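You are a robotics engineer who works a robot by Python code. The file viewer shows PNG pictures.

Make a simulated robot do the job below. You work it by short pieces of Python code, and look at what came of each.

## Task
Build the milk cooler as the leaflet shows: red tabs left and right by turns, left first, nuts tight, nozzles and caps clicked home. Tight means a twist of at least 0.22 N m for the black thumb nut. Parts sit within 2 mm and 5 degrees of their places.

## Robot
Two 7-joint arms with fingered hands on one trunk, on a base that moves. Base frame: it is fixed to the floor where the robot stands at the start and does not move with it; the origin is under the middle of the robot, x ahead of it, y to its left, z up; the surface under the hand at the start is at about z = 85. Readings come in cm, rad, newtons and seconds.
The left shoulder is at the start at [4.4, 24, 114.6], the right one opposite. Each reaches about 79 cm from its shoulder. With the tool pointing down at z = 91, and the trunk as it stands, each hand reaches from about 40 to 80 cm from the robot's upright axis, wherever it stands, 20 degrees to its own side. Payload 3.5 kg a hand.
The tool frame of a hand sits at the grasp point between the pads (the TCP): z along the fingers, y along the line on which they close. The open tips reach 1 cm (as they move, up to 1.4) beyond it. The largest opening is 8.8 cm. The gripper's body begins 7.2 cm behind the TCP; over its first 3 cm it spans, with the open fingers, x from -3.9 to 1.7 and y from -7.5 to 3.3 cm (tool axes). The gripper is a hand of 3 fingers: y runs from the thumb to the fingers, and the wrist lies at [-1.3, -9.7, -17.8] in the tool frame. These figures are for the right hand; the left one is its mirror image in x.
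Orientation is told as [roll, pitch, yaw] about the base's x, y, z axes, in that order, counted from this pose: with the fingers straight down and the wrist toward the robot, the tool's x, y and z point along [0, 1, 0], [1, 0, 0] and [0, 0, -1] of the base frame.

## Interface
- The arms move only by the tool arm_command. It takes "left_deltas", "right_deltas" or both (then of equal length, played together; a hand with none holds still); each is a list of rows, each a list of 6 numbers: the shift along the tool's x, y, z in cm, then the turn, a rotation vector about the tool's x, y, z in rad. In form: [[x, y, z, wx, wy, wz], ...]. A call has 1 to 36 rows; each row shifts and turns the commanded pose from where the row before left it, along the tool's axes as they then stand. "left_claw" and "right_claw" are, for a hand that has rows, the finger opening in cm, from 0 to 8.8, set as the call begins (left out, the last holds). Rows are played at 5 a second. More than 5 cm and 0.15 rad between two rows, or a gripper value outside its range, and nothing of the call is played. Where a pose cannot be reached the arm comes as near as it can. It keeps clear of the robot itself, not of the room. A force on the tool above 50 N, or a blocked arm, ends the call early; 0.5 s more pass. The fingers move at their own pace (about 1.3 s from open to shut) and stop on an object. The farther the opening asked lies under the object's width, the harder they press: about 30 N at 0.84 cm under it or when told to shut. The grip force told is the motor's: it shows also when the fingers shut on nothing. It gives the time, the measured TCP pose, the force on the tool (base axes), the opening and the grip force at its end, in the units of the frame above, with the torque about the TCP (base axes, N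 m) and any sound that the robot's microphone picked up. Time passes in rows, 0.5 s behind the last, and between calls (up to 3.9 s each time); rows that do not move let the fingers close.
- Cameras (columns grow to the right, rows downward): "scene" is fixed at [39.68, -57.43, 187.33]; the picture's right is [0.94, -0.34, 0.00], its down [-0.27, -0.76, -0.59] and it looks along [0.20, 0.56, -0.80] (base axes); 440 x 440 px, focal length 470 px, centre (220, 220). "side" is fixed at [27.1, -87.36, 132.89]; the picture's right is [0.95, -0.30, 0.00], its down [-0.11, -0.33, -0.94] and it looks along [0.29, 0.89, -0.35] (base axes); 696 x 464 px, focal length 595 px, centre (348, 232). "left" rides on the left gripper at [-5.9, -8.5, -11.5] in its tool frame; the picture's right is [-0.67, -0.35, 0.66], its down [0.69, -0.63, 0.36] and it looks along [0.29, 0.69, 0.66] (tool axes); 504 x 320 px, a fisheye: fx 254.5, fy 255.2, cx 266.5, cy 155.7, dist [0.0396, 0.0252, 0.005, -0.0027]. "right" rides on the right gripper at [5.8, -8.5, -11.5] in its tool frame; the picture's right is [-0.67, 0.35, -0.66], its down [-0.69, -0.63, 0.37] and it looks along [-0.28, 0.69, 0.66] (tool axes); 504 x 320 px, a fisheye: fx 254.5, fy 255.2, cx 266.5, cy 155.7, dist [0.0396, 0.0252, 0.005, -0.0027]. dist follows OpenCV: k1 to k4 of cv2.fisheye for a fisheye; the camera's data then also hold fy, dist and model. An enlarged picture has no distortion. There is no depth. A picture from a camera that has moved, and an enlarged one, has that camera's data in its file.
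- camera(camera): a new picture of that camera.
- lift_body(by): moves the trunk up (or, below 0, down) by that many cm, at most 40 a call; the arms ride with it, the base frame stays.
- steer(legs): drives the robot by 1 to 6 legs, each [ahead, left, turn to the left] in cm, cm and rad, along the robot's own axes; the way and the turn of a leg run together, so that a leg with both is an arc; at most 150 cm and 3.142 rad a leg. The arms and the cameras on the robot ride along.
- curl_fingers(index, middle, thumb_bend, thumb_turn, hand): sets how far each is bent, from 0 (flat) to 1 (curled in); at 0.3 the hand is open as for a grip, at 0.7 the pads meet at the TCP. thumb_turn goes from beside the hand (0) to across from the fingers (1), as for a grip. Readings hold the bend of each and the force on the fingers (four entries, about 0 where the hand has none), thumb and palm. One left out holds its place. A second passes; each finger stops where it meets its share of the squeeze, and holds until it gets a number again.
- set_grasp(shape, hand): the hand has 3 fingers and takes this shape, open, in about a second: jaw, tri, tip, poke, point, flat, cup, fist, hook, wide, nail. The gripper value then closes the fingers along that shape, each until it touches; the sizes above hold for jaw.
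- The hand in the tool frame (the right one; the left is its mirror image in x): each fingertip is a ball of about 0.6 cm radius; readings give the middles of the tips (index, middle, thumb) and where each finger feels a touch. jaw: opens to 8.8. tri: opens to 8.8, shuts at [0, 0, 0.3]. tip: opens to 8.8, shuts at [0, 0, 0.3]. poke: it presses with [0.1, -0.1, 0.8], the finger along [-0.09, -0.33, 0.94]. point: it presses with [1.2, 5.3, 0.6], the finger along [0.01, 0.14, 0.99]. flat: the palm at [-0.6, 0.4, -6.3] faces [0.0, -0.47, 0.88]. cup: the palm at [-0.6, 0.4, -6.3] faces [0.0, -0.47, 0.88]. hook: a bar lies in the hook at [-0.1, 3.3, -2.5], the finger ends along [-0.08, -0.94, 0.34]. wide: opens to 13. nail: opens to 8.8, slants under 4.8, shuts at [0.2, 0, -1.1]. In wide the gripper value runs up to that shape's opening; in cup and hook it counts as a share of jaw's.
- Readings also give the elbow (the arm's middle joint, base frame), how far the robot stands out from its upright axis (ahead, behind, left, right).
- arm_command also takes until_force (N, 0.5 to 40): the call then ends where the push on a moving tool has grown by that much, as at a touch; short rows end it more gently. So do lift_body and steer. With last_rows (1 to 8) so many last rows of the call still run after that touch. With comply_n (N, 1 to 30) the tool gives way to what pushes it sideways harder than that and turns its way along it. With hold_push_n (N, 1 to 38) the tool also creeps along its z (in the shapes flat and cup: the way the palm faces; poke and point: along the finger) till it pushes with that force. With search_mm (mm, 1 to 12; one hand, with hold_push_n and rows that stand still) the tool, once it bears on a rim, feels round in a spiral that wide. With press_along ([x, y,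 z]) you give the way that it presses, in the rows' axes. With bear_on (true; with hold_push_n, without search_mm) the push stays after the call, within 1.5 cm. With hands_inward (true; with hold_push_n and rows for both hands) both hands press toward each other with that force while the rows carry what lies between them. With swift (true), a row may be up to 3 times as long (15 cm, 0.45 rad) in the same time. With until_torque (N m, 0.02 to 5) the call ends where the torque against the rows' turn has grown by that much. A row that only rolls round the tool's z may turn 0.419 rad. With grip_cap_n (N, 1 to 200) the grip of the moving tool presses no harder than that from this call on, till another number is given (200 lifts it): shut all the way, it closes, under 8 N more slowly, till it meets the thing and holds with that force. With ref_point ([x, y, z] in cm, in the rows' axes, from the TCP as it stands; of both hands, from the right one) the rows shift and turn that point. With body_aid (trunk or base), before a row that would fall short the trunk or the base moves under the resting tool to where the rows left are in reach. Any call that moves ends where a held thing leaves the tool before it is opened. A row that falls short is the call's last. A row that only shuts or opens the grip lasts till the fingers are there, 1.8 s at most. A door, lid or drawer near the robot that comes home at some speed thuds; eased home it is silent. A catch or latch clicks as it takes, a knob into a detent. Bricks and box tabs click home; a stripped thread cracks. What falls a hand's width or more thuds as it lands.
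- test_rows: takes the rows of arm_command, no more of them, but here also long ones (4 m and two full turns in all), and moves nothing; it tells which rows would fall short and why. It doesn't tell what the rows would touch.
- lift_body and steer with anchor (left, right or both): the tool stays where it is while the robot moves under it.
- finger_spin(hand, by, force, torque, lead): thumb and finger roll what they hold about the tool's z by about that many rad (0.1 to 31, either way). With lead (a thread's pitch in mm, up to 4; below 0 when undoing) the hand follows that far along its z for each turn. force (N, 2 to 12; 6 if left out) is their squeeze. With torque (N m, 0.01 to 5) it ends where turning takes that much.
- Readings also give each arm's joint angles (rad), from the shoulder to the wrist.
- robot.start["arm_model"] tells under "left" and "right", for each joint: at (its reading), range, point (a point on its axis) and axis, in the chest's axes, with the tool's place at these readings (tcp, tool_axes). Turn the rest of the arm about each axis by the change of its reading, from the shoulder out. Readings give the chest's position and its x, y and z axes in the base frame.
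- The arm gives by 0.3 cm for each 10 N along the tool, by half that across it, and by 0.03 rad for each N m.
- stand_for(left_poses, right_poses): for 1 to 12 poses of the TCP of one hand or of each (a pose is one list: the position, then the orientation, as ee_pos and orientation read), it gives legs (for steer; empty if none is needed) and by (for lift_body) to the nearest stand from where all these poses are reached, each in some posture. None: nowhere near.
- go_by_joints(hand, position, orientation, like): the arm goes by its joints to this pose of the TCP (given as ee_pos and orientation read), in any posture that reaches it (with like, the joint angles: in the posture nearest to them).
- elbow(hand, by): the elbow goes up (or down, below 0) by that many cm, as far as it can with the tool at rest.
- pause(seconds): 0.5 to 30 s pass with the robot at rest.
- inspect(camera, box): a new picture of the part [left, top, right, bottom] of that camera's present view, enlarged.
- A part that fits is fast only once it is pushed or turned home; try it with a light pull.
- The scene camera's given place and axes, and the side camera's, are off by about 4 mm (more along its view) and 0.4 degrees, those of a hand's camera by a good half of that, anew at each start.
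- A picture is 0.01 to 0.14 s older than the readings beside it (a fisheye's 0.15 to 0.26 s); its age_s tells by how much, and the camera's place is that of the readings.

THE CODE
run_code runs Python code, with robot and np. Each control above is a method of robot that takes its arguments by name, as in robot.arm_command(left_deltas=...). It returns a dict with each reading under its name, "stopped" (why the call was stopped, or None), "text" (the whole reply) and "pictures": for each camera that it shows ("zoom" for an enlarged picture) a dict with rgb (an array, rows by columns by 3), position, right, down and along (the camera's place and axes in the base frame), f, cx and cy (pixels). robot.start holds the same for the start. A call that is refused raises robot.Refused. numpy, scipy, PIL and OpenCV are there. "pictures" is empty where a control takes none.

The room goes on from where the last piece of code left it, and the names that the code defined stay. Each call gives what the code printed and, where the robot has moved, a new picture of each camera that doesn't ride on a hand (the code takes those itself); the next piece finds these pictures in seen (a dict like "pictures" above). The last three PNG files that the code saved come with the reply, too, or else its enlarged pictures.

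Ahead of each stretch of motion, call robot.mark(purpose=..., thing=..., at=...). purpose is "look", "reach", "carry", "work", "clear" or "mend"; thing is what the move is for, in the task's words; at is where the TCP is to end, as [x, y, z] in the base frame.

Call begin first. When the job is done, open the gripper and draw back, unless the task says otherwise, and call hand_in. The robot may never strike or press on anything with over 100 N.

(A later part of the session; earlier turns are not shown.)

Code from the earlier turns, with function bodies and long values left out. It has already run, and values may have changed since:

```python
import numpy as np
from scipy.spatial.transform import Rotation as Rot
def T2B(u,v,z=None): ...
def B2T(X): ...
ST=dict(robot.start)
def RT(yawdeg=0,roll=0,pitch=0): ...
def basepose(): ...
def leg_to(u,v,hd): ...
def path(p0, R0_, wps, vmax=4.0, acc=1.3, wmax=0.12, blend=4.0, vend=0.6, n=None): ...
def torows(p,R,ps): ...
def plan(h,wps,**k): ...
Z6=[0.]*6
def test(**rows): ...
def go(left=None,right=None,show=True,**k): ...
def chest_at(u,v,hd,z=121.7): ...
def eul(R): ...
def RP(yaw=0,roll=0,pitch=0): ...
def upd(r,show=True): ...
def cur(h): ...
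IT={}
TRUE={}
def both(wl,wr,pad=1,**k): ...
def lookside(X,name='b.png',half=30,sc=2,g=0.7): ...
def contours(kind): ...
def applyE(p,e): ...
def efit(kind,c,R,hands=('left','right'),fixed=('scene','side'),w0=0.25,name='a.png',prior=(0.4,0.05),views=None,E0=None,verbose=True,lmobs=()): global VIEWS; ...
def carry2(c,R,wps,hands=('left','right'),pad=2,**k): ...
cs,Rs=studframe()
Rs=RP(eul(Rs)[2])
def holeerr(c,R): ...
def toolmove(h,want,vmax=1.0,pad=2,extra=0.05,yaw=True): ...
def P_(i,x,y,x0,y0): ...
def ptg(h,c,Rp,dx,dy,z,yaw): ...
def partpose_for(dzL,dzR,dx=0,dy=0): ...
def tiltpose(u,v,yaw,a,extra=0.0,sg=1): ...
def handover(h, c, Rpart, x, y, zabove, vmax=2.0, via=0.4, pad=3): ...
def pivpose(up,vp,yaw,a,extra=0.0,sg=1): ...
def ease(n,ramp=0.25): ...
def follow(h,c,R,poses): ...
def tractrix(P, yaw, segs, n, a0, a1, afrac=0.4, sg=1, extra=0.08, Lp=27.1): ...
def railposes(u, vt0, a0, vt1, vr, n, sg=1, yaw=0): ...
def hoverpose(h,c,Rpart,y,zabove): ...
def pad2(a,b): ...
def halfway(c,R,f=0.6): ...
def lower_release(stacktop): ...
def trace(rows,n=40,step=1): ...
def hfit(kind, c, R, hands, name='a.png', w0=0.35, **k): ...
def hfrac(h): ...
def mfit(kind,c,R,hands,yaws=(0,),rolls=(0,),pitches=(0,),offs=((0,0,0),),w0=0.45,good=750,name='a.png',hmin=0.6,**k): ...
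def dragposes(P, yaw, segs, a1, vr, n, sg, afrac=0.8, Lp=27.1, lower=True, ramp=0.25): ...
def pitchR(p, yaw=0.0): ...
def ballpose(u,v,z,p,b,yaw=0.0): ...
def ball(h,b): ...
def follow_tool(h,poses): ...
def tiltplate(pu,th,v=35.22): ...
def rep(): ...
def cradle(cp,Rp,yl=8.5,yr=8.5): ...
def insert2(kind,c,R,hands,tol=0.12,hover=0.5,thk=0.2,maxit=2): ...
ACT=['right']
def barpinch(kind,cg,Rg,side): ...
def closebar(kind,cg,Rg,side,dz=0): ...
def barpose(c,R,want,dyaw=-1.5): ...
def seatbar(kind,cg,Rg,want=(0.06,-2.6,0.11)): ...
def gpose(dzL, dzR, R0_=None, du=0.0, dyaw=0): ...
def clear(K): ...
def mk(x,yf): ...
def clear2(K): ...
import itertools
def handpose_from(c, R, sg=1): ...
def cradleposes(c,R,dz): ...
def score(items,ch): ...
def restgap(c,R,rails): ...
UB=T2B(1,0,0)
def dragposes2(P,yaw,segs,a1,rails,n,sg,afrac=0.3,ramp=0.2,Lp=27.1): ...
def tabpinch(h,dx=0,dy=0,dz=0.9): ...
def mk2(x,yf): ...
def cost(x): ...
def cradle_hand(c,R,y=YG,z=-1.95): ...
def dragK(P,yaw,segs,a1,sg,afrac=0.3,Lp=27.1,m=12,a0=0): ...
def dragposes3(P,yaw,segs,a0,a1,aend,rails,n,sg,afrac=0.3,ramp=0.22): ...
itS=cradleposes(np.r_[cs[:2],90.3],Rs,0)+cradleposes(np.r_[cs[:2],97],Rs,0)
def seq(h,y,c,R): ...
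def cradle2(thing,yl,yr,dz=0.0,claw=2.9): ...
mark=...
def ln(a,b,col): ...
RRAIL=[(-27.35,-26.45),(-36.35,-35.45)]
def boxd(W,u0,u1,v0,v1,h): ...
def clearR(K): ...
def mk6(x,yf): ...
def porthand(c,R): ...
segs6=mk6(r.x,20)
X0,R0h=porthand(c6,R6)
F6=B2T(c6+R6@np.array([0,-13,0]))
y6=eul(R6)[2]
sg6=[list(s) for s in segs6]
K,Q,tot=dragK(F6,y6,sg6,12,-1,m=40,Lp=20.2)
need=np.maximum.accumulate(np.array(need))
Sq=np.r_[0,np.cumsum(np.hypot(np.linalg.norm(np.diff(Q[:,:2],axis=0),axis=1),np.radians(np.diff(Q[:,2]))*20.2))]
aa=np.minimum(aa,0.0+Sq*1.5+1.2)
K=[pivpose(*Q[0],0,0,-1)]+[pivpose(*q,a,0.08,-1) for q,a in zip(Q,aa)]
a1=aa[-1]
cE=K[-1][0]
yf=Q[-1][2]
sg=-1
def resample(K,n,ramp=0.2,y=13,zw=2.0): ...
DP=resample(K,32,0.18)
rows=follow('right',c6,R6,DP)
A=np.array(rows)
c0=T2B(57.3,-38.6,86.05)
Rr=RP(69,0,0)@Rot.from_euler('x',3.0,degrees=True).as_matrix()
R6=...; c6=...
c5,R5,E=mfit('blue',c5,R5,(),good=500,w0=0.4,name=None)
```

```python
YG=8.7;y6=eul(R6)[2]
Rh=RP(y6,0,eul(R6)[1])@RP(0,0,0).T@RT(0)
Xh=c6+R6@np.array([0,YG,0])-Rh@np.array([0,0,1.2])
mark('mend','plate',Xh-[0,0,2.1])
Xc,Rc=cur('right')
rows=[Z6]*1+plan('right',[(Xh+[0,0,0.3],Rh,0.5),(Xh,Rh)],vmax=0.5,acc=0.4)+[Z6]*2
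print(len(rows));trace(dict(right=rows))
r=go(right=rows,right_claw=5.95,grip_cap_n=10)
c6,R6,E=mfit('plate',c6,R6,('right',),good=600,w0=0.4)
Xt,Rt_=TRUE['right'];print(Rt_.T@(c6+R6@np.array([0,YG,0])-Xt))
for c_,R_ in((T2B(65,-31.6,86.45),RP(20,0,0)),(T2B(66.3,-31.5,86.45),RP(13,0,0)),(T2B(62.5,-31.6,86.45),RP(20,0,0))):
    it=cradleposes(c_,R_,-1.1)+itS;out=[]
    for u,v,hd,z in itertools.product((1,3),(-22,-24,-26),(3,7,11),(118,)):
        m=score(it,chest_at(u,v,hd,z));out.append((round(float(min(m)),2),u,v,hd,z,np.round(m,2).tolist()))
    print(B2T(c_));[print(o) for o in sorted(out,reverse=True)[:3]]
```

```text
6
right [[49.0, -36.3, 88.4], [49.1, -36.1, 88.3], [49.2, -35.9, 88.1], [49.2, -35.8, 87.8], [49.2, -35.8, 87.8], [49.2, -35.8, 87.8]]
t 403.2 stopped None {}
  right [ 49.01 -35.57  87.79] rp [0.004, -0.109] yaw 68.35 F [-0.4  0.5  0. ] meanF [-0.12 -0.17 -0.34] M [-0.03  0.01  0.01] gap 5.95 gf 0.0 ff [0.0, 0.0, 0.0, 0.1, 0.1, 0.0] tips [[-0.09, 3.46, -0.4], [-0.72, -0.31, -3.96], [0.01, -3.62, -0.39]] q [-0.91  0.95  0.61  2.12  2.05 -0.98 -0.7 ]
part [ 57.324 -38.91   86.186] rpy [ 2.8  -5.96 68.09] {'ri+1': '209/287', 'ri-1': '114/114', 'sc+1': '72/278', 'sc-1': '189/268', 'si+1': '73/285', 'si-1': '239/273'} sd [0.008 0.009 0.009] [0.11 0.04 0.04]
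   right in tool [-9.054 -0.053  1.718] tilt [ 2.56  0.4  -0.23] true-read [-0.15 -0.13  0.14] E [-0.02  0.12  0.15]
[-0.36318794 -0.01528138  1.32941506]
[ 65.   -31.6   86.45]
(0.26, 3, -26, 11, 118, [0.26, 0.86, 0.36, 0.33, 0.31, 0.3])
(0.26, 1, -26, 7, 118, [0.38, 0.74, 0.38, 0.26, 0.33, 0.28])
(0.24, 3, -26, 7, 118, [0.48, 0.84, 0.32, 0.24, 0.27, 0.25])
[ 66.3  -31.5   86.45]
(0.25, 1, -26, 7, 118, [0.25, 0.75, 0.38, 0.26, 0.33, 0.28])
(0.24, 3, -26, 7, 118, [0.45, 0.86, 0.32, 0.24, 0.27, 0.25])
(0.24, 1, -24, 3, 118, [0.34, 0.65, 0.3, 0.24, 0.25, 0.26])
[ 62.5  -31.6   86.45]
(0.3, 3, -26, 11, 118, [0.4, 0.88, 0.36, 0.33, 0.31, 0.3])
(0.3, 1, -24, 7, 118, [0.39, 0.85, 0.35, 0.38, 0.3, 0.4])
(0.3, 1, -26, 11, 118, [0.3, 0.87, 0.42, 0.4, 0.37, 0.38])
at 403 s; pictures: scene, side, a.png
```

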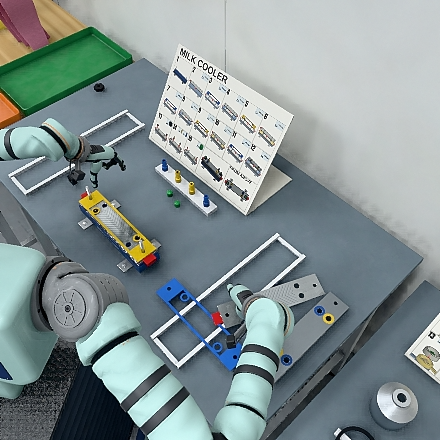

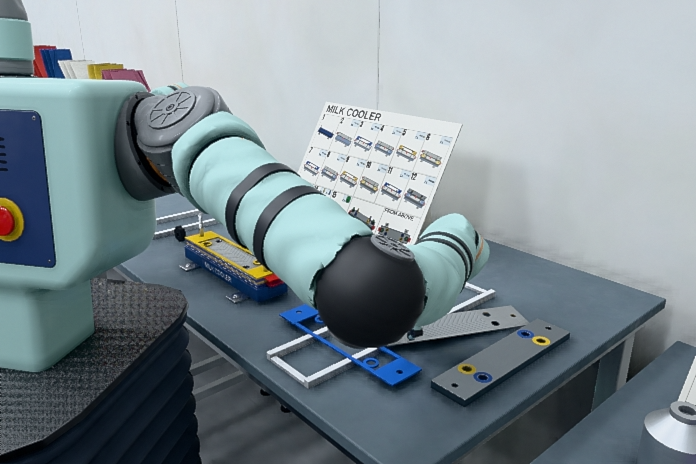

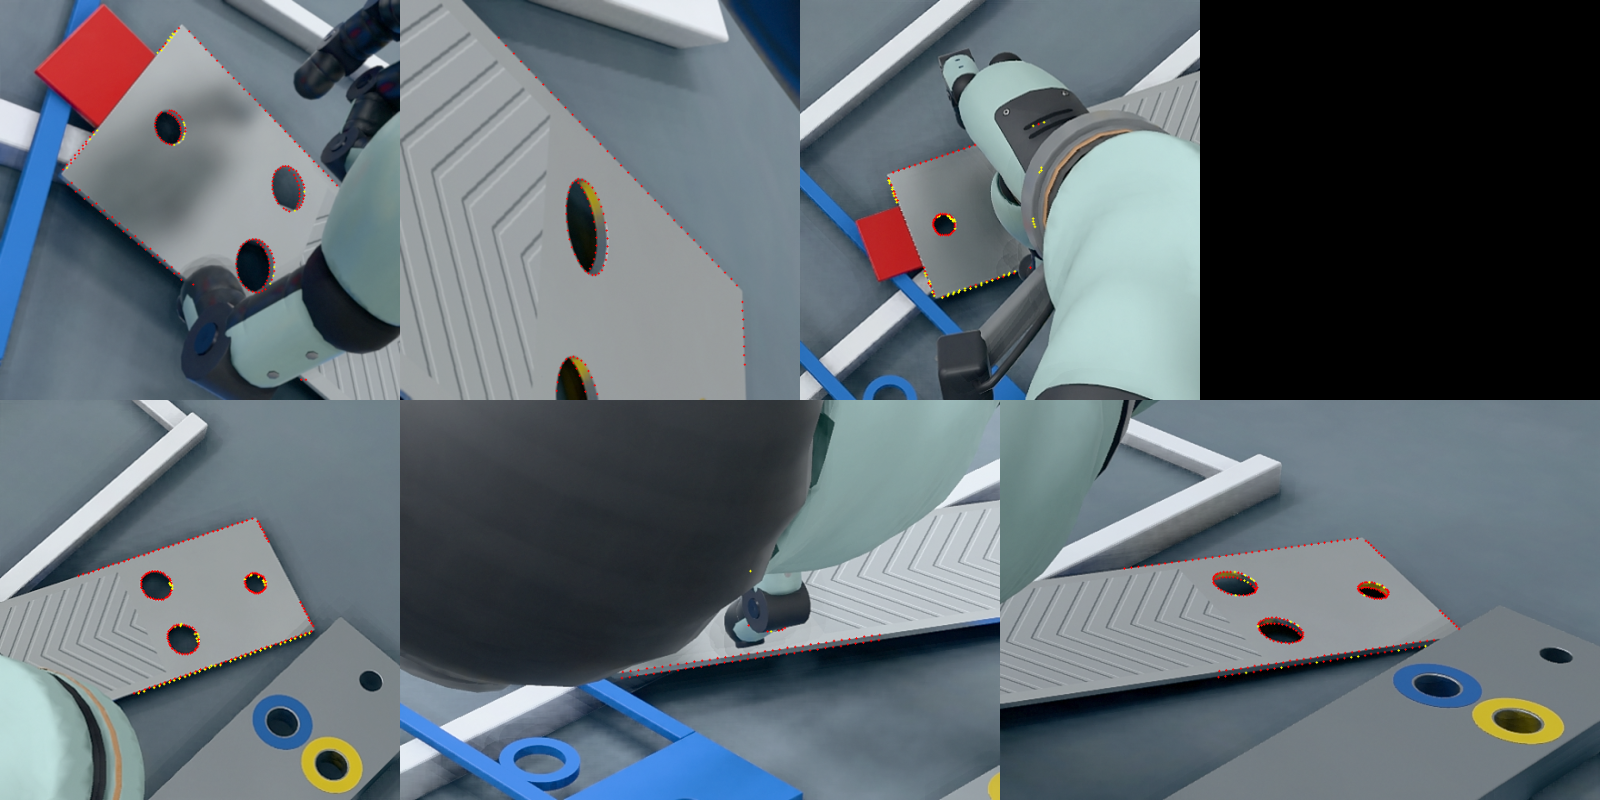

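```python
X,Rh=cur('right');d=np.array([-0.3,0.05,1.33+0.93])
rows=torows(X,Rh,path(X,Rh,[(X+Rh@(d*[1,1,0.3]),None,0.5),(X+Rh@d,None)],vmax=1.0))+[Z6]
r=go(right=rows,until_force=4)
dn=[[0,0,0.12,0,0,0],[0,0,0.18,0,0,0],Z6]
r=go(right=dn,right_claw=4.0,grip_cap_n=7)
c6,R6,E=mfit('plate',c6,R6,('right',),good=600,w0=0.45,pitches=(0,3,6),name=None)
Xt,Rt_=TRUE['right'];g=Rt_.T@(c6+R6@np.array([0,YG,0])-Xt);print(g)
tp=r['right_fingertips']
if g[2]<-1.25 and tp[0][1]-tp[2][1]<6.3:
    F6=B2T(c6+R6@np.array([0,-13,0]));y6=eul(R6)[2]
    ca,Ra=pivpose(F6[0],F6[1],y6,8.0,0.0,-1)
    Xa,Rha=cradle_hand(ca,Ra,YG,-2.0)
    X,Rh=cur('right');off=Xt-X
    rows=[Z6]+torows(X,Rh,path(X,Rh,[(Xa-off,Rha)],vmax=0.6,acc=0.4))+[Z6]*2
    mark('carry','plate',T2B(62,-23.5,85.4))
    r=go(right=rows,right_claw=2.9,grip_cap_n=10)
    c6,R6,E=mfit('plate',ca,Ra,('right',),good=600,w0=0.45,pitches=(0,3,-3))
    Xt,Rt_=TRUE['right'];print(Rt_.T@(c6+R6@np.array([0,YG,0])-Xt),B2T(c6+R6@np.array([0,-13,0])))
```

```text
t 404.5 stopped None {'right_touch': [None, None, [-0.35, -3.6, 0.33]]}
  right [ 49.51 -35.58  85.79] rp [0.003, -0.109] yaw 68.23 F [ 0.1 -0.7  3.1] meanF None M [-0.13  0.05  0.04] gap 5.94 gf 0.0 ff [0.1, 0.1, 0.0, 0.0, 3.5, 0.1] tips [[-0.09, 3.46, -0.4], [-0.72, -0.31, -3.96], [-0.09, -3.62, -0.54]] q [-0.86  0.94  0.54  2.07  2.01 -0.97 -0.73]
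t 405.6 stopped None {'right_touch': [[0.0, 2.45, -1.45], None, [-0.06, -3.45, -2.03]]}
  right [ 49.43 -35.47  85.16] rp [0.004, -0.109] yaw 68.23 F [-0.   1.2 -0.4] meanF None M [-0.01  0.01 -0.04] gap 3.86 gf 5.6 ff [1.2, 0.0, 0.0, 0.0, 0.9, 0.0] tips [[0.08, 2.4, -1.06], [-0.66, -0.35, -4.29], [0.15, -2.56, -1.08]] q [-0.85  0.93  0.52  2.06  2.   -0.96 -0.74]
part [ 57.162 -39.228  86.36 ] rpy [ 4.54 -1.51 69.46] {'ri+1': '139/288', 'ri-1': '92/114', 'sc+1': '73/281', 'sc-1': '183/271', 'si+1': '4/285', 'si-1': '232/270'} sd [0.008 0.01  0.014] [0.11 0.06 0.04]
   right in tool [-8.718 -0.365 -1.207] tilt [4.38 4.79 1.13] true-read [-0.2  -0.07  0.08] E [-0.11  0.17  0.12]
[-0.04391503 -0.48015263 -1.86915457]
t 408.0 stopped None {'right_touch': [[0.08, 2.62, -1.77], [-1.0, 2.35, -1.89], [0.01, -3.08, -1.96]]}
  right [ 49.21 -36.12  86.18] rp [0.139, 0.002] yaw 69.26 F [ 0.2 -0.2 -1.3] meanF [-0.27  0.14 -1.06] M [ 0.04 -0.09 -0.04] gap 2.79 gf 0.8 ff [5.1, 4.9, 0.1, 0.0, 1.4, 0.0] tips [[0.14, 2.13, -1.13], [-0.67, -0.27, -4.23], [0.09, -2.0, -1.17]] q [-0.86  1.09  0.52  2.01  2.13 -1.06 -0.61]
part [ 57.306 -39.391  87.133] rpy [ 7.63  3.12 70.31] {'ri+1': '67/280', 'ri-1': '70/135', 'sc+1': '66/285', 'sc-1': '166/272', 'si+1': '116/284', 'si-1': '222/268'} sd [0.008 0.009 0.009] [0.09 0.03 0.04]
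   right in tool [-8.769 -0.027 -1.946] tilt [-0.38  3.14  0.51] true-read [-0.27 -0.09  0.25] E [-0.08  0.09  0.09]
[-0.06924235 -0.10694362 -1.88794924] [ 69.40565391 -43.82116295  85.41007965]
at 408 s; pictures: scene, side, a.png
```

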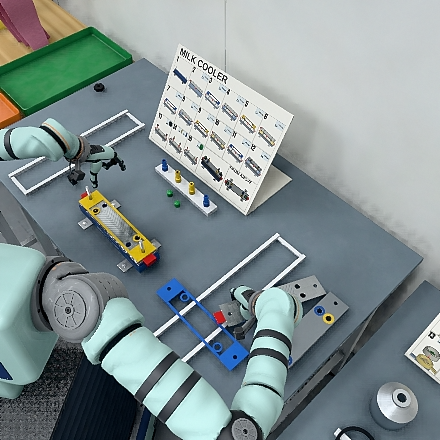

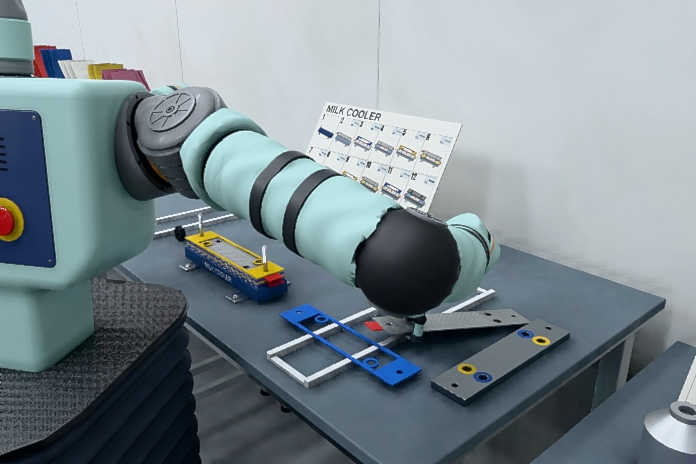

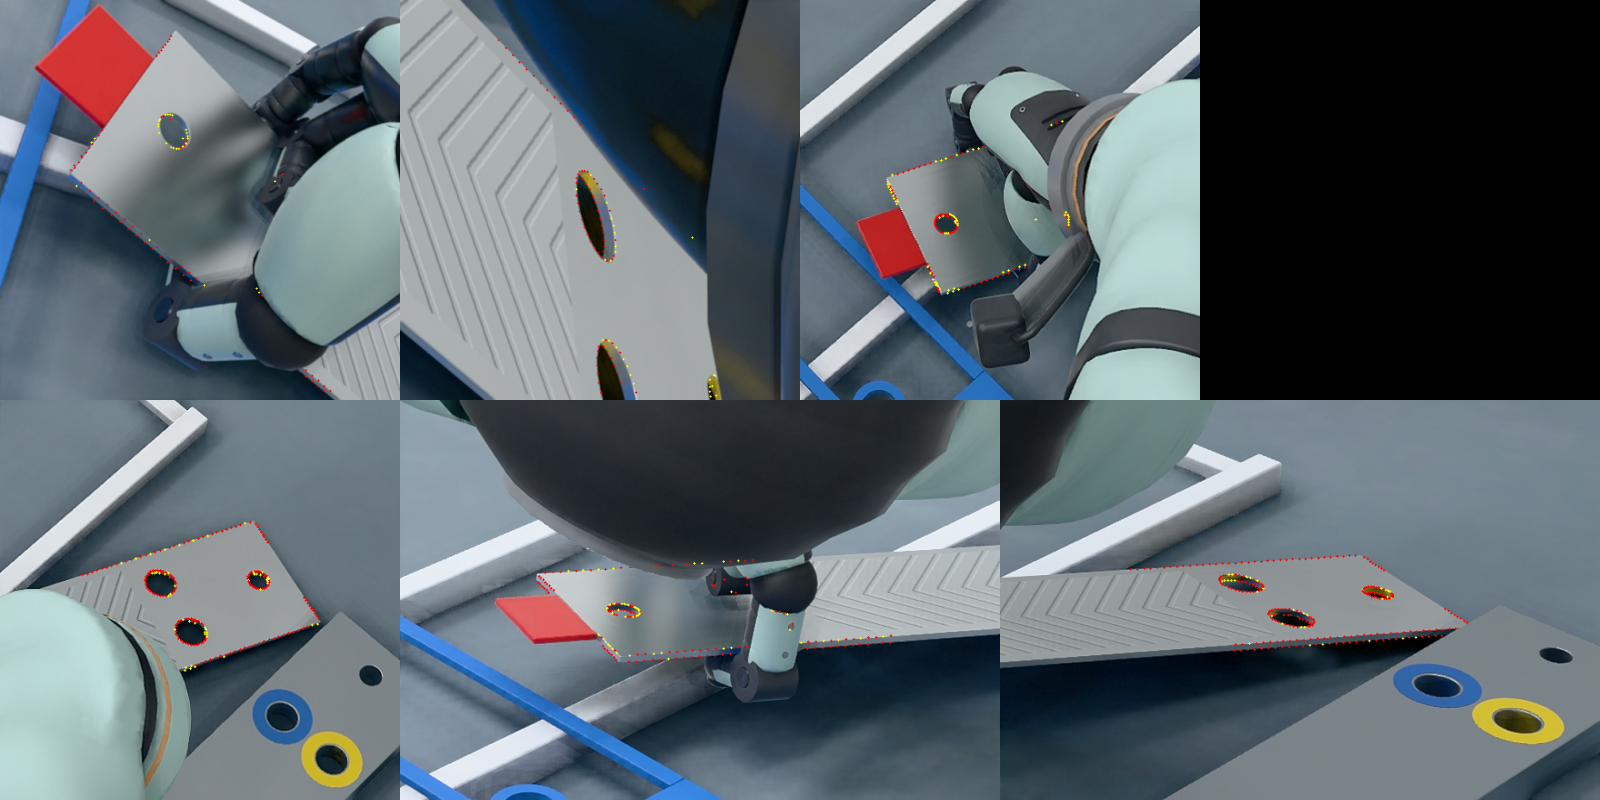

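```python
F6=B2T(c6+R6@np.array([0,-13,0]));y6=eul(R6)[2]
DP=dragposes3(F6,y6,[(0.6,-8),(-0.1,16-y6+8)],7.7,12,4.4,RRAIL,18,-1)
DP=[(c,R@Rot.from_euler('y',eul(R6)[1]*max(0,1-(i+1)/4),degrees=True).as_matrix()) for i,(c,R) in enumerate(DP)]
rows=follow('right',c6,R6,DP);A=np.array(rows);print(np.linalg.norm(A[:,:3],axis=1).round(1),np.linalg.norm(A[:,3:],axis=1).round(3))
trace(dict(right=rows));print(np.round(clearR(DP),2))
if test(right=rows):
    r=go(right=rows+[Z6])
    c6,R6,E=mfit('plate',DP[-1][0],DP[-1][1],('right',),good=550,w0=0.6,yaws=(0,2,-2,4,-4),offs=((0,0,0),(0.8,0,0),(-0.8,0,0),(0,0.8,0),(0,-0.8,0)))
```

```text
end [ 68.92 -43.66  16.  ] centre [ 65.37 -31.29  86.87] path 37.0
[0.2 0.9 1.4 1.5 1.7 1.8 1.9 1.9 1.9 1.9 1.9 1.8 1.4 0.6 0.7 0.7 0.5 0.2] [0.017 0.045 0.065 0.073 0.079 0.085 0.087 0.087 0.087 0.087 0.087 0.084
 0.067 0.025 0.044 0.043 0.035 0.012]
right [[49.2, -36.0, 86.2], [49.4, -35.1, 86.6], [49.8, -33.9, 87.0], [50.4, -32.5, 87.5], [51.3, -31.1, 87.7], [52.4, -29.7, 87.7], [53.7, -28.3, 87.7], [55.1, -27.0, 87.7], [56.6, -25.9, 87.7], [58.2, -24.8, 87.7], [59.9, -24.0, 87.7], [61.6, -23.3, 87.7], [62.9, -22.8, 87.7], [63.4, -22.7, 87.5], [63.5, -22.6, 86.8], [63.5, -22.6, 86.1], [63.5, -22.6, 85.6], [63.5, -22.6, 85.4]]
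[0.33 0.02 2.02]
test: every row is in reach
t 412.0 stopped None {'right_touch': [[0.09, 2.73, -1.74], [-0.98, 2.37, -1.86], [0.06, -3.05, -2.0]]}
  right [ 63.25 -22.61  85.42] rp [0.077, -0.08] yaw 15.00 F [-0.  -0.3 -0.5] meanF None M [-0.01 -0.06  0.  ] gap 2.77 gf 1.0 ff [3.2, 3.0, 0.0, 0.0, 1.3, 0.1] tips [[0.14, 2.13, -1.13], [-0.65, -0.36, -4.06], [0.16, -2.1, -1.23]] q [-0.14  1.11 -0.03  2.07  0.85 -1.18  1.29]
part [ 65.476 -31.191  86.793] rpy [ 3.72 -1.27 16.64] {'ri+1': '122/280', 'ri-1': '81/148', 'sc+1': '23/268', 'sc-1': '170/269', 'si+1': '0/270', 'si-1': '207/290'} sd [0.01  0.012 0.016] [0.09 0.12 0.07]
   right in tool [-8.801  0.025 -2.15 ] tilt [-0.75  3.44  1.34] true-read [-0.01  0.08 -0.06] E [-0.09  0.13 -0.  ]
at 412 s; pictures: scene, side, a.png
```

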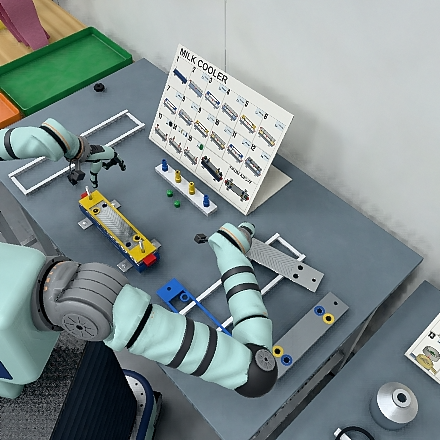

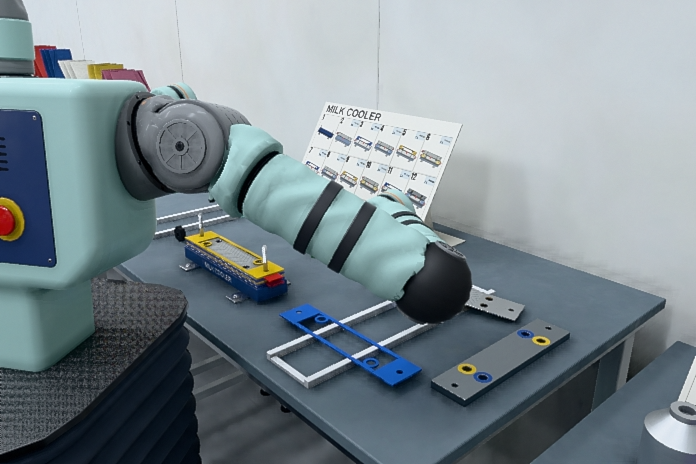

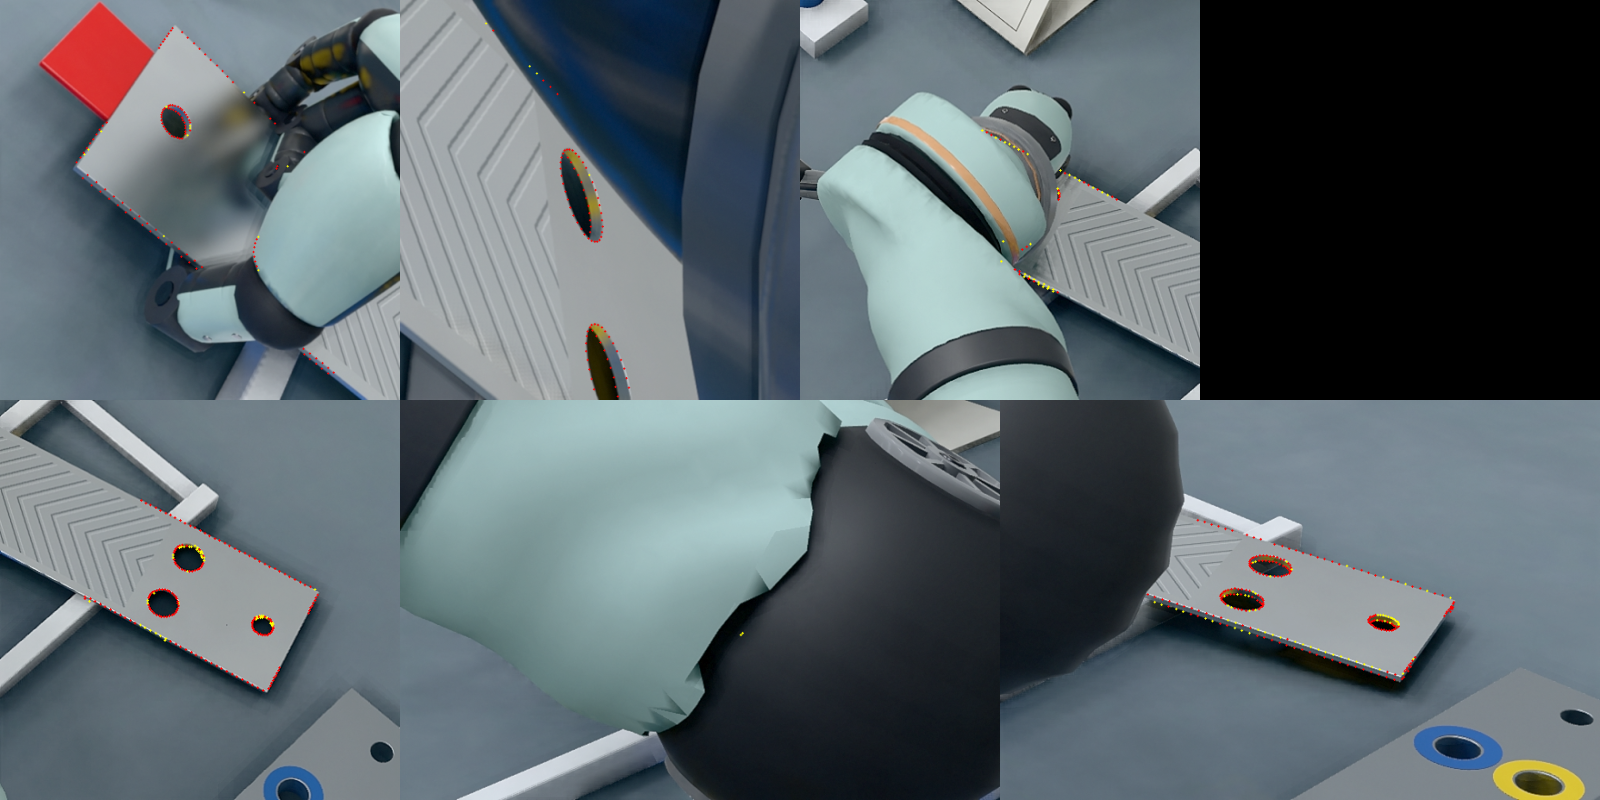

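```python
X,Rh=cur('right');Rl=RT(16.0)
r=go(right=plan('right',[(X+T2B(-0.1,0,-0.15),Rl)],vmax=0.5,acc=0.4),show=False,until_force=5)
XR,RR=hoverpose('right',np.r_[c6[:2],86.45],RP(16.6,0,0),-8.5,3.6)
mark('clear','plate',XR)
r=go(right=[Z6,Z6,[0,0,-0.08,0,0,0]],right_claw=4.8,grip_cap_n=7,show=False)
r=go(right=[[0,0,-0.3,0,0,0],[0,0,-0.2,0,0,0],Z6],right_claw=6.4,grip_cap_n=10)
X,Rh=cur('right')
r=go(right=plan('right',[(X+[0,0,3.4],None,1.2),((X+XR)/2+[0,0,3.5],None,4),(XR,RR)],vmax=3.0)+[Z6],show=False)
c6,R6,E=mfit('plate',np.r_[c6[:2],86.45],RP(eul(R6)[2],0,0),('right',),good=600,w0=0.5,yaws=(0,2,-2))
it=cradleposes(c6,R6,-1.1)+itS;out=[]
for u,v,hd,z in itertools.product((0,1.5,3),(-23,-24.5,-26),(4,7,10),(118,)):
    m=score(it,chest_at(u,v,hd,z));out.append((round(float(min(m)),2),u,v,hd,z,np.round(m,2).tolist()))
[print(o) for o in sorted(out,reverse=True)[:6]];
print(ST['chest position'],B2T(ST['left_elbow']),B2T(ST['right_elbow']))
```

```text
t 415.2 stopped None {}
  right [ 63.3  -22.6   85.94] rp [0.003, -0.001] yaw 16.15 F [ 0.8 -0.4  0.6] meanF None M [0.03 0.02 0.  ] gap 6.42 gf 0.1 ff [0.0, 0.0, 0.0, 0.0, 0.0, 0.1] tips [[0.04, 3.68, -0.09], [-0.71, -0.31, -4.04], [-0.02, -4.17, -0.2]] q [-0.06  1.16 -0.08  2.06  0.97 -1.33  1.31]
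part [ 65.647 -30.913  86.421] rpy [ 0.17 -0.04 16.47] {'ri+1': '181/256', 'ri-1': '204/273', 'sc+1': '119/266', 'sc-1': '6/269', 'si+1': '161/268', 'si-1': '138/288'} sd [0.01  0.014 0.01 ] [0.07 0.08 0.06]
   right in tool [8.617 0.319 3.642] tilt [-0.24 -0.07 -0.16] true-read [-0.07  0.18 -0.09] E [0.1  0.26 0.05]
(0.3, 3, -26, 10, 118, [0.36, 0.87, 0.35, 0.34, 0.3, 0.32])
(0.29, 1.5, -24.5, 7, 118, [0.34, 0.79, 0.34, 0.35, 0.29, 0.37])
(0.25, 3, -24.5, 10, 118, [0.25, 0.85, 0.32, 0.32, 0.27, 0.29])
(0.25, 1.5, -26, 7, 118, [0.41, 0.78, 0.36, 0.25, 0.31, 0.27])
(0.25, 0, -24.5, 4, 118, [0.32, 0.59, 0.35, 0.25, 0.3, 0.28])
(0.25, 0, -26, 7, 118, [0.25, 0.67, 0.41, 0.27, 0.36, 0.29])
[9.19, -8.6, 118.26] [ 17.39877955  30.53480752 110.59      ] [ 33.10960895 -56.11674434 111.54      ]
at 418 s; pictures: scene, side, a.png
```

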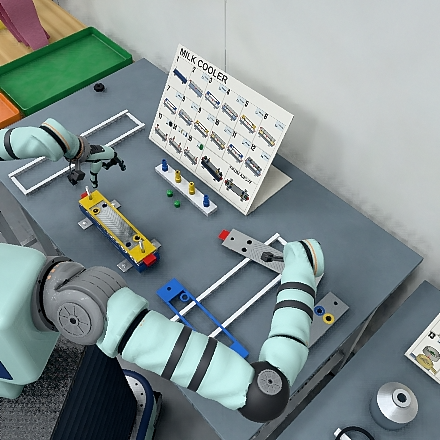

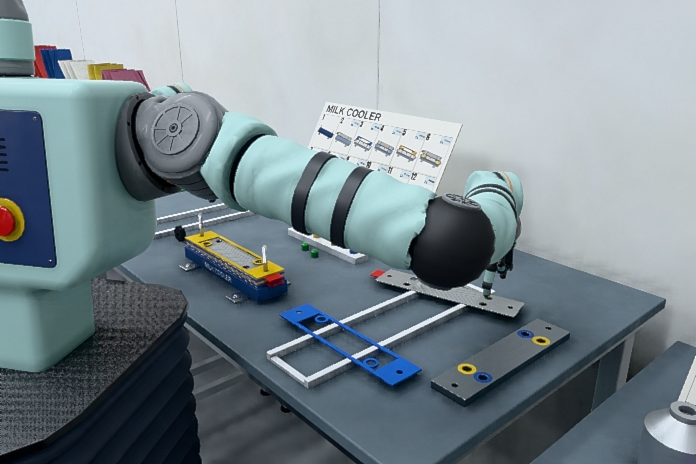

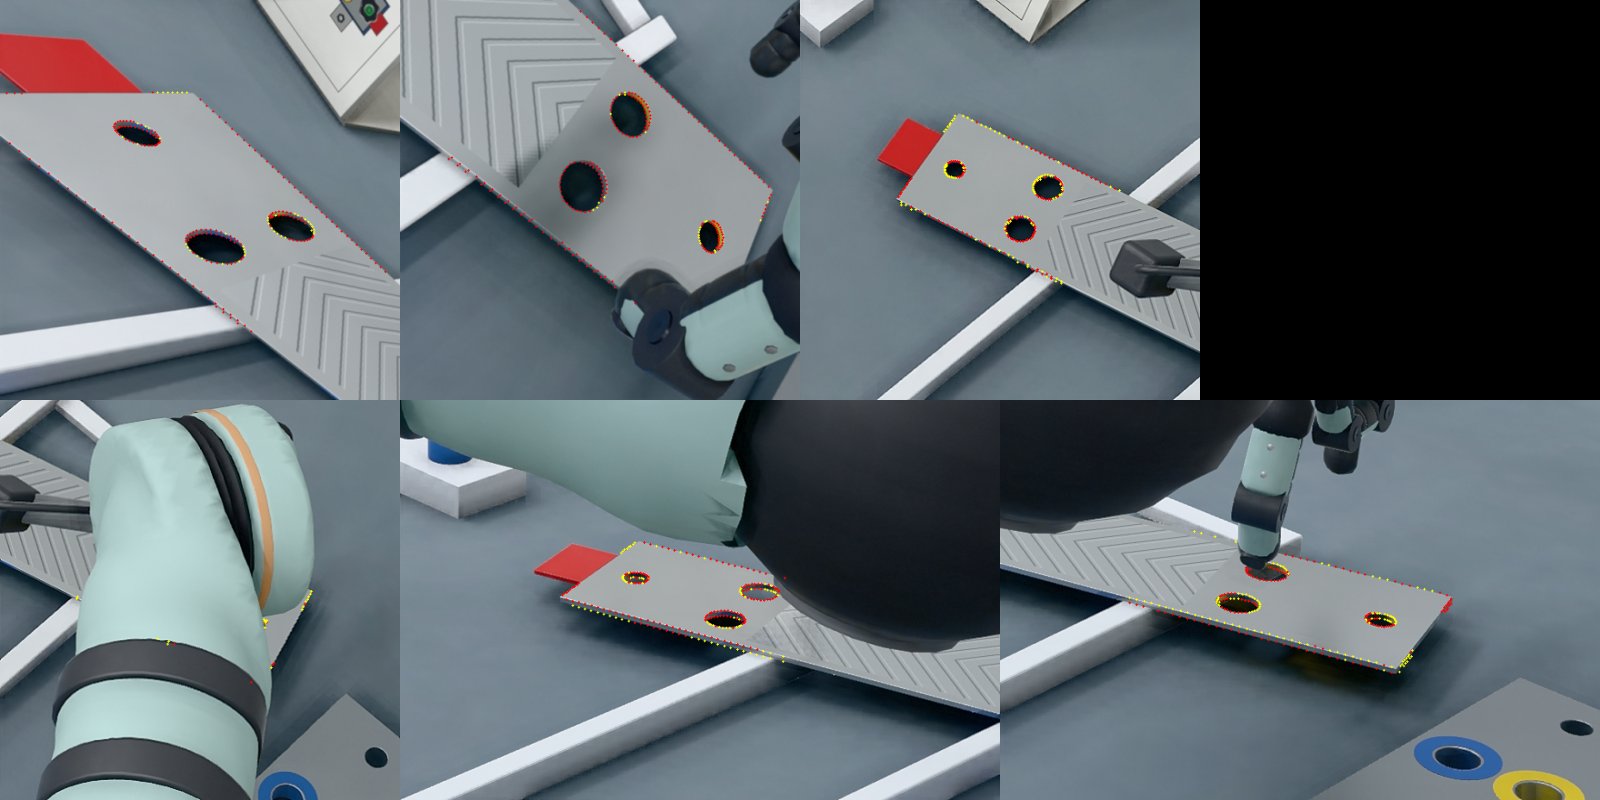

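```python
ACT[:]=['left','right']
XR,RR=hoverpose('right',c6,R6,-8.5,0.9);XL,RL=hoverpose('left',c6,R6,8.5,0.9)
mark('reach','plate',XL-[0,0,2])
lg=leg_to(1.8,-24.5,7);print(lg)
r=upd(robot.steer(legs=[lg],anchor='right'));print(basepose())
if test(left=seq('left',8.5,c6,R6),right=seq('right',-8.5,c6,R6)):
    rows=both([(XL+T2B(-1.5,0.5,4),RL,3),(XL,RL)],[(XR,RR)],pad=2,vmax=2.6)
    r=go(**rows,left_claw=5.95,right_claw=5.95,grip_cap_n=10)
    cp,Rp,E=mfit('plate',c6,R6,('left','right'),good=800,w0=0.5)
```

```text
[-7.284939506885824, -11.23062906979869, -0.5076745781417296]
t 422.5 stopped None {}
  left [ 49.12 -27.45  98.95] rp [0.001, -0.001] yaw -29.23 F [0.1 0.5 0.4] meanF None M [ 0.02 -0.01  0.01] gap 7.43 gf 0.1 ff [0.0, 0.0, 0.1, 0.0, 0.0, 0.0] tips [[0.01, 4.19, 0.39], [0.62, -0.33, -3.94], [0.0, -4.34, 0.3]] q [ 1.31  0.41 -1.02  1.78  1.31 -1.69  1.39]
  right [ 67.91 -39.7   90.  ] rp [-0.001, 0.005] yaw 16.55 F [0.2 0.2 0.2] meanF None M [0.01 0.01 0.02] gap 6.43 gf 0.0 ff [0.1, 0.1, 0.0, 0.0, 0.0, 0.0] tips [[0.04, 3.68, -0.09], [-0.71, -0.31, -4.04], [-0.01, -3.92, -0.15]] q [ 0.91  0.69 -0.56  1.35  1.12 -1.37  0.78]
(array([  2.35984108, -24.66685124]), np.float64(6.866763141933632))
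test: every row is in reach
t 425.9 stopped None {}
  left [ 63.34 -22.63  87.44] rp [0.001, -0.004] yaw 16.38 F [-0.1 -0.6  0.8] meanF [-0.12  0.05  0.17] M [-0.02  0.01  0.03] gap 5.93 gf 0.1 ff [0.0, 0.0, 0.1, 0.0, 0.0, 0.1] tips [[0.03, 3.55, -0.44], [0.62, -0.33, -3.94], [0.08, -3.56, -0.57]] q [ 1.33  0.1  -1.1   0.92  0.95 -1.53  1.75]
  right [ 68.07 -39.15  87.37] rp [-0.001, 0.005] yaw 16.55 F [-0.7 -0.9  0.2] meanF [ 0.39  0.12 -0.06] M [0.   0.01 0.01] gap 5.96 gf 0.1 ff [0.0, 0.1, 0.0, 0.0, 0.1, 0.0] tips [[-0.04, 3.56, -0.43], [-0.88, -0.3, -3.99], [-0.02, -3.61, -0.52]] q [ 0.89  0.65 -0.58  1.3   1.06 -1.3   0.75]
part [ 65.59  -30.942  86.448] rpy [-0.02  0.06 15.91] {'le+1': '184/270', 'le-1': '146/156', 'ri+1': '205/242', 'ri-1': '177/274', 'sc+1': '62/266', 'sc-1': '21/268', 'si+1': '0/267', 'si-1': '40/288'} sd [0.015 0.023 0.031] [0.08 0.09 0.05]
   left in tool [-8.697 -0.11   0.816] tilt [-0.    0.25 -0.52] true-read [-0.1   0.06 -0.18] E [0.1  0.01 0.03]
   right in tool [8.513 0.097 0.888] tilt [-0.03 -0.32 -0.57] true-read [-0.15  0.02 -0.04] E [-0.12  0.04  0.14]
at 426 s; pictures: scene, side, a.png
```

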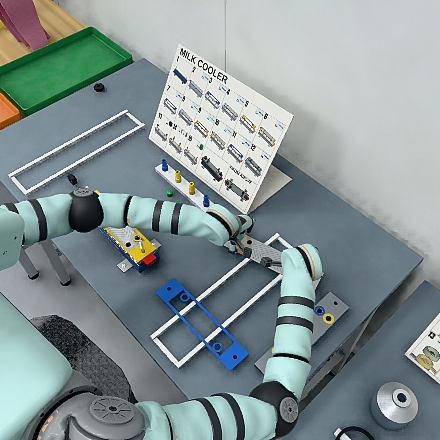

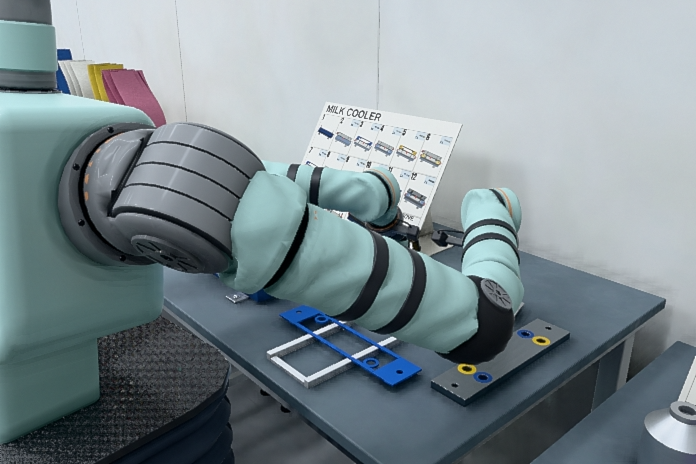

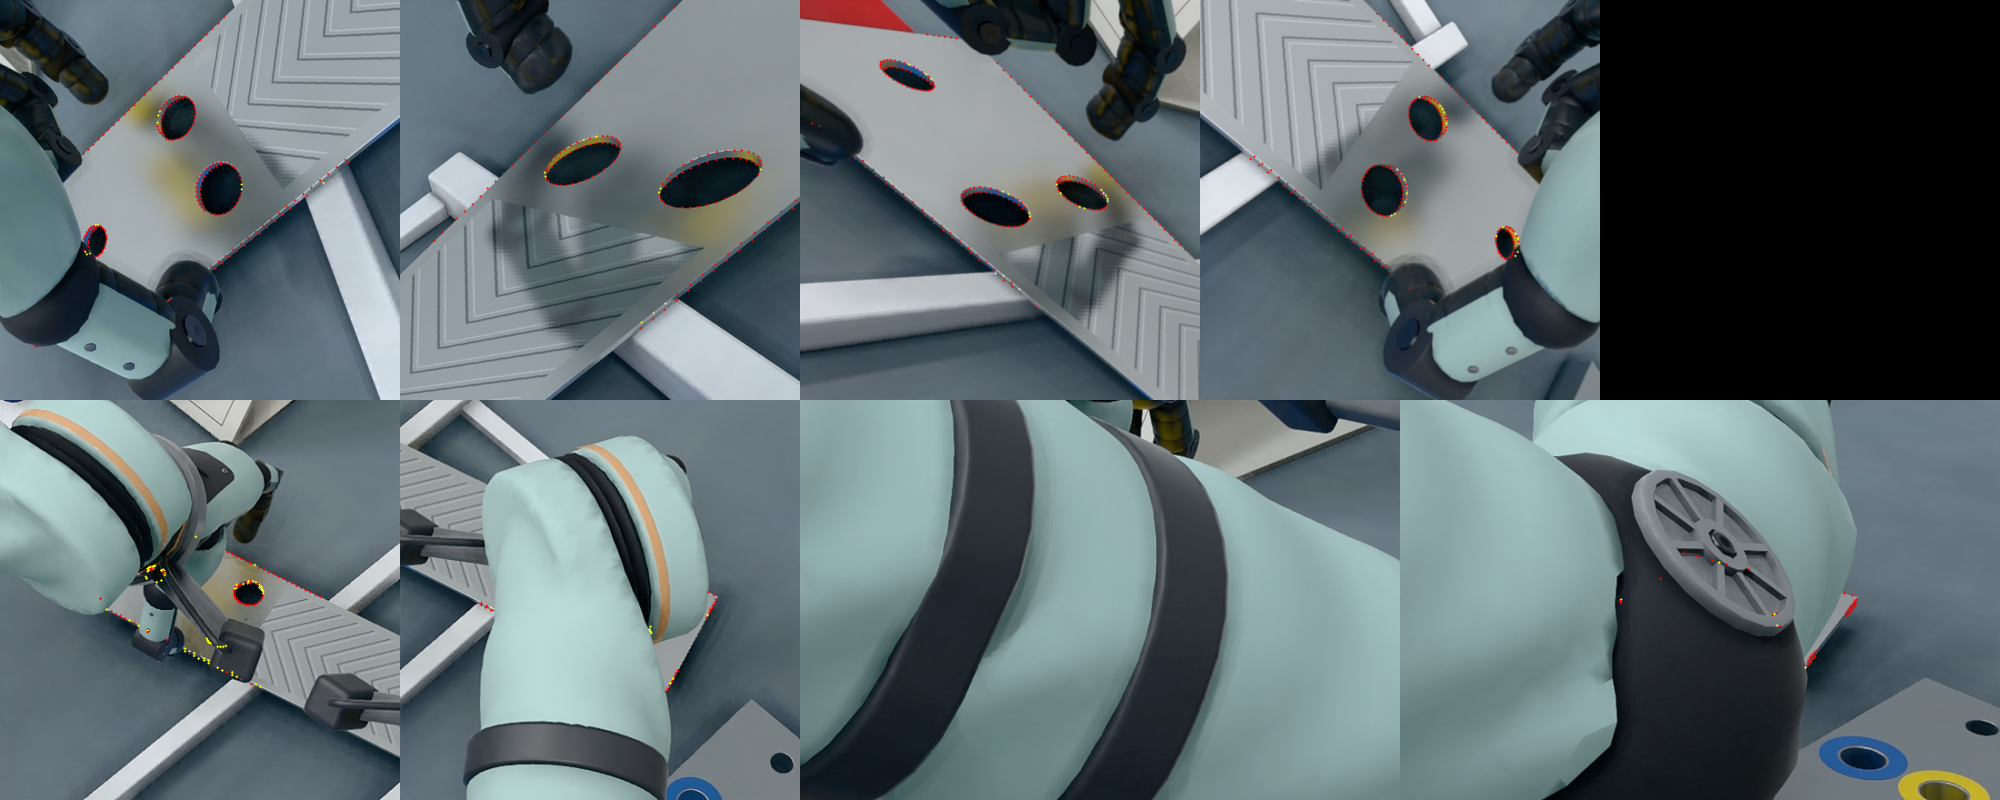

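```python
ok=cradle2('plate',8.5,8.5);print(ok)
if ok:
    cp,Rp,E=mfit('plate',cp+[0,0,2.3],Rp@Rot.from_euler('y',3.6,degrees=True).as_matrix(),('left','right'),good=650,w0=0.45,offs=((0,0,0),(0,0,-0.3),(0,0,0.3)),name=None)
    good=all(ST.get(h+'_touch') and all(ST[h+'_touch']) for h in('left','right')) and abs(IT['left'][0][2]+2.15)<0.3 and abs(IT['right'][0][2]+2.1)<0.3
    if good:
        Rm=Rot.from_rotvec(Rot.from_matrix(Rs@Rp.T).as_rotvec()*0.3).as_matrix()@Rp
        rows,(ce,Re)=carry2(cp,Rp,[(T2B(59.5,-24,97.6),Rm,7),(np.r_[cs[:2],98.9]+T2B(0.8,-1.2,0),Rs,2.5),(cs+[0,0,0.9],Rs)],vmax=2.7,acc=0.6)
        if test(**rows):
            r=go(**rows)
            cp,Rp,E=mfit('plate',ce,Re,('left','right'),good=650,w0=0.45);o=holeerr(cp,Rp)
```

```text
t 428.1 stopped None {'left_touch': [[-0.12, 3.2, -1.65], None, [-0.02, -2.61, -0.99]], 'right_touch': [[0.03, 3.15, -1.72], [-0.99, 2.6, -1.8], [-0.08, -2.63, -0.9]]}
  left [ 63.24 -22.88  85.22] rp [-0.001, -0.002] yaw 15.98 F [0.7 0.1 0.1] meanF None M [-0.03 -0.01  0.  ] gap 5.48 gf 7.0 ff [1.6, 0.0, 0.0, 0.1, 1.5, 0.0] tips [[-0.06, 2.72, -0.69], [0.7, -0.3, -4.25], [0.02, -2.93, -0.55]] q [ 1.31  0.07 -1.12  0.86  0.91 -1.46  1.72]
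  right [ 68.18 -39.12  85.02] rp [0.005, -0.002] yaw 15.98 F [-0.6  0.5  0.1] meanF None M [-0.04 -0.01 -0.04] gap 5.41 gf 7.0 ff [0.9, 0.3, 0.0, 0.1, 1.9, 0.0] tips [[0.02, 2.67, -0.79], [-0.83, -0.32, -4.3], [-0.01, -2.96, -0.73]] q [ 0.87  0.63 -0.59  1.26  1.01 -1.23  0.73]
t 430.0 stopped None {'left_touch': [[-0.03, 2.66, -1.69], [0.92, 2.04, -1.92], [0.01, -3.17, -2.0]], 'right_touch': [[0.11, 2.75, -1.67], [-0.93, 2.24, -1.94], [-0.04, -3.09, -1.96]]}
  left [ 63.23 -22.8   86.58] rp [0.001, -0.002] yaw 15.98 F [-0.7  1.2 -0.3] meanF [ 0.15  0.95 -1.18] M [0.04 0.   0.02] gap 2.64 gf 1.4 ff [5.1, 4.5, 0.0, 0.0, 1.9, 0.0] tips [[-0.04, 2.03, -1.0], [0.75, -0.26, -4.73], [-0.14, -2.01, -1.25]] q [ 1.32  0.09 -1.1   0.9   0.93 -1.51  1.73]
  right [ 68.15 -39.04  86.43] rp [0.004, -0.002] yaw 15.98 F [ 1.2 -0.8 -1.8] meanF [ 0.14 -0.54 -1.15] M [-0.04 -0.01 -0.02] gap 2.62 gf 1.0 ff [6.8, 5.9, 0.0, 0.1, 1.1, 0.0] tips [[0.07, 2.01, -0.92], [-0.71, -0.37, -4.62], [0.09, -1.93, -1.2]] q [ 0.88  0.64 -0.58  1.29  1.04 -1.27  0.75]
True
part [ 65.412 -31.032  88.742] rpy [ 0.24  3.37 16.86] {'le+1': '147/272', 'le-1': '124/147', 'ri+1': '127/172', 'ri-1': '135/274', 'sc+1': '83/268', 'sc-1': '23/271', 'si+1': '0/264', 'si-1': '26/285'} sd [0.015 0.023 0.031] [0.08 0.08 0.06]
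   left in tool [-8.581 -0.078 -2.187] tilt [0.31 3.49 0.97] true-read [-0.09  0.04 -0.04] E [ 0.03  0.12 -0.06]
   right in tool [ 8.442 -0.256 -2.087] tilt [-0.05  3.46  0.77] true-read [-0.16 -0.02  0.18] E [0.   0.13 0.03]
test: every row is in reach
t 435.6 stopped None {'left_touch': [[-0.1, 2.73, -1.68], [0.94, 2.53, -1.94], [-0.05, -3.02, -2.1]], 'right_touch': [[0.03, 2.63, -1.72], [-0.95, 2.4, -1.88], [-0.08, -3.15, -2.06]]}
  left [42.33 10.7  93.39] rp [-0.006, -0.061] yaw -0.70 F [-0.2 -1.2 -2. ] meanF [ 0.29 -0.19 -1.37] M [ 0.08 -0.02  0.03] gap 2.86 gf 1.1 ff [4.8, 4.3, 0.0, 0.0, 1.1, 0.0] tips [[-0.04, 2.08, -0.96], [0.72, -0.35, -4.08], [-0.15, -1.97, -1.26]] q [ 0.55  1.48 -0.66  2.25  1.1  -1.11  1.29]
  right [42.53 -6.19 93.36] rp [-0.009, -0.059] yaw -0.87 F [-0.4  0.2 -0.1] meanF [-0.12  0.29 -0.75] M [-0.05 -0.01 -0.01] gap 2.56 gf 0.5 ff [3.6, 2.6, 0.1, 0.0, 2.2, 0.0] tips [[0.1, 1.91, -1.04], [-0.69, -0.27, -4.02], [0.12, -1.96, -1.11]] q [ 1.36  0.04 -1.23  1.57  1.37 -2.35  2.6 ]
part [41.998  2.196 95.566] rpy [0.31 0.3  0.16] {'le+1': '132/272', 'le-1': '113/148', 'ri+1': '96/165', 'ri-1': '121/274', 'sc+1': '69/269', 'sc-1': '29/288', 'si+1': '3/263', 'si-1': '12/285'} sd [0.01  0.026 0.025] [0.06 0.09 0.05]
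   left in tool [-8.517 -0.118 -2.093] tilt [0.71 3.59 0.87] true-read [ 0.01 -0.    0.04] E [0.12 0.11 0.12]
   right in tool [ 8.381 -0.333 -2.197] tilt [0.77 3.6  1.02] true-read [-0.2  -0.01  0.09] E [-0.02  0.15  0.16]
hole - stud {'SL': array([-0.099,  0.101,  0.858]), 'SR': array([0.011, 0.095, 0.731])}
at 436 s; pictures: scene, side, a.png
```

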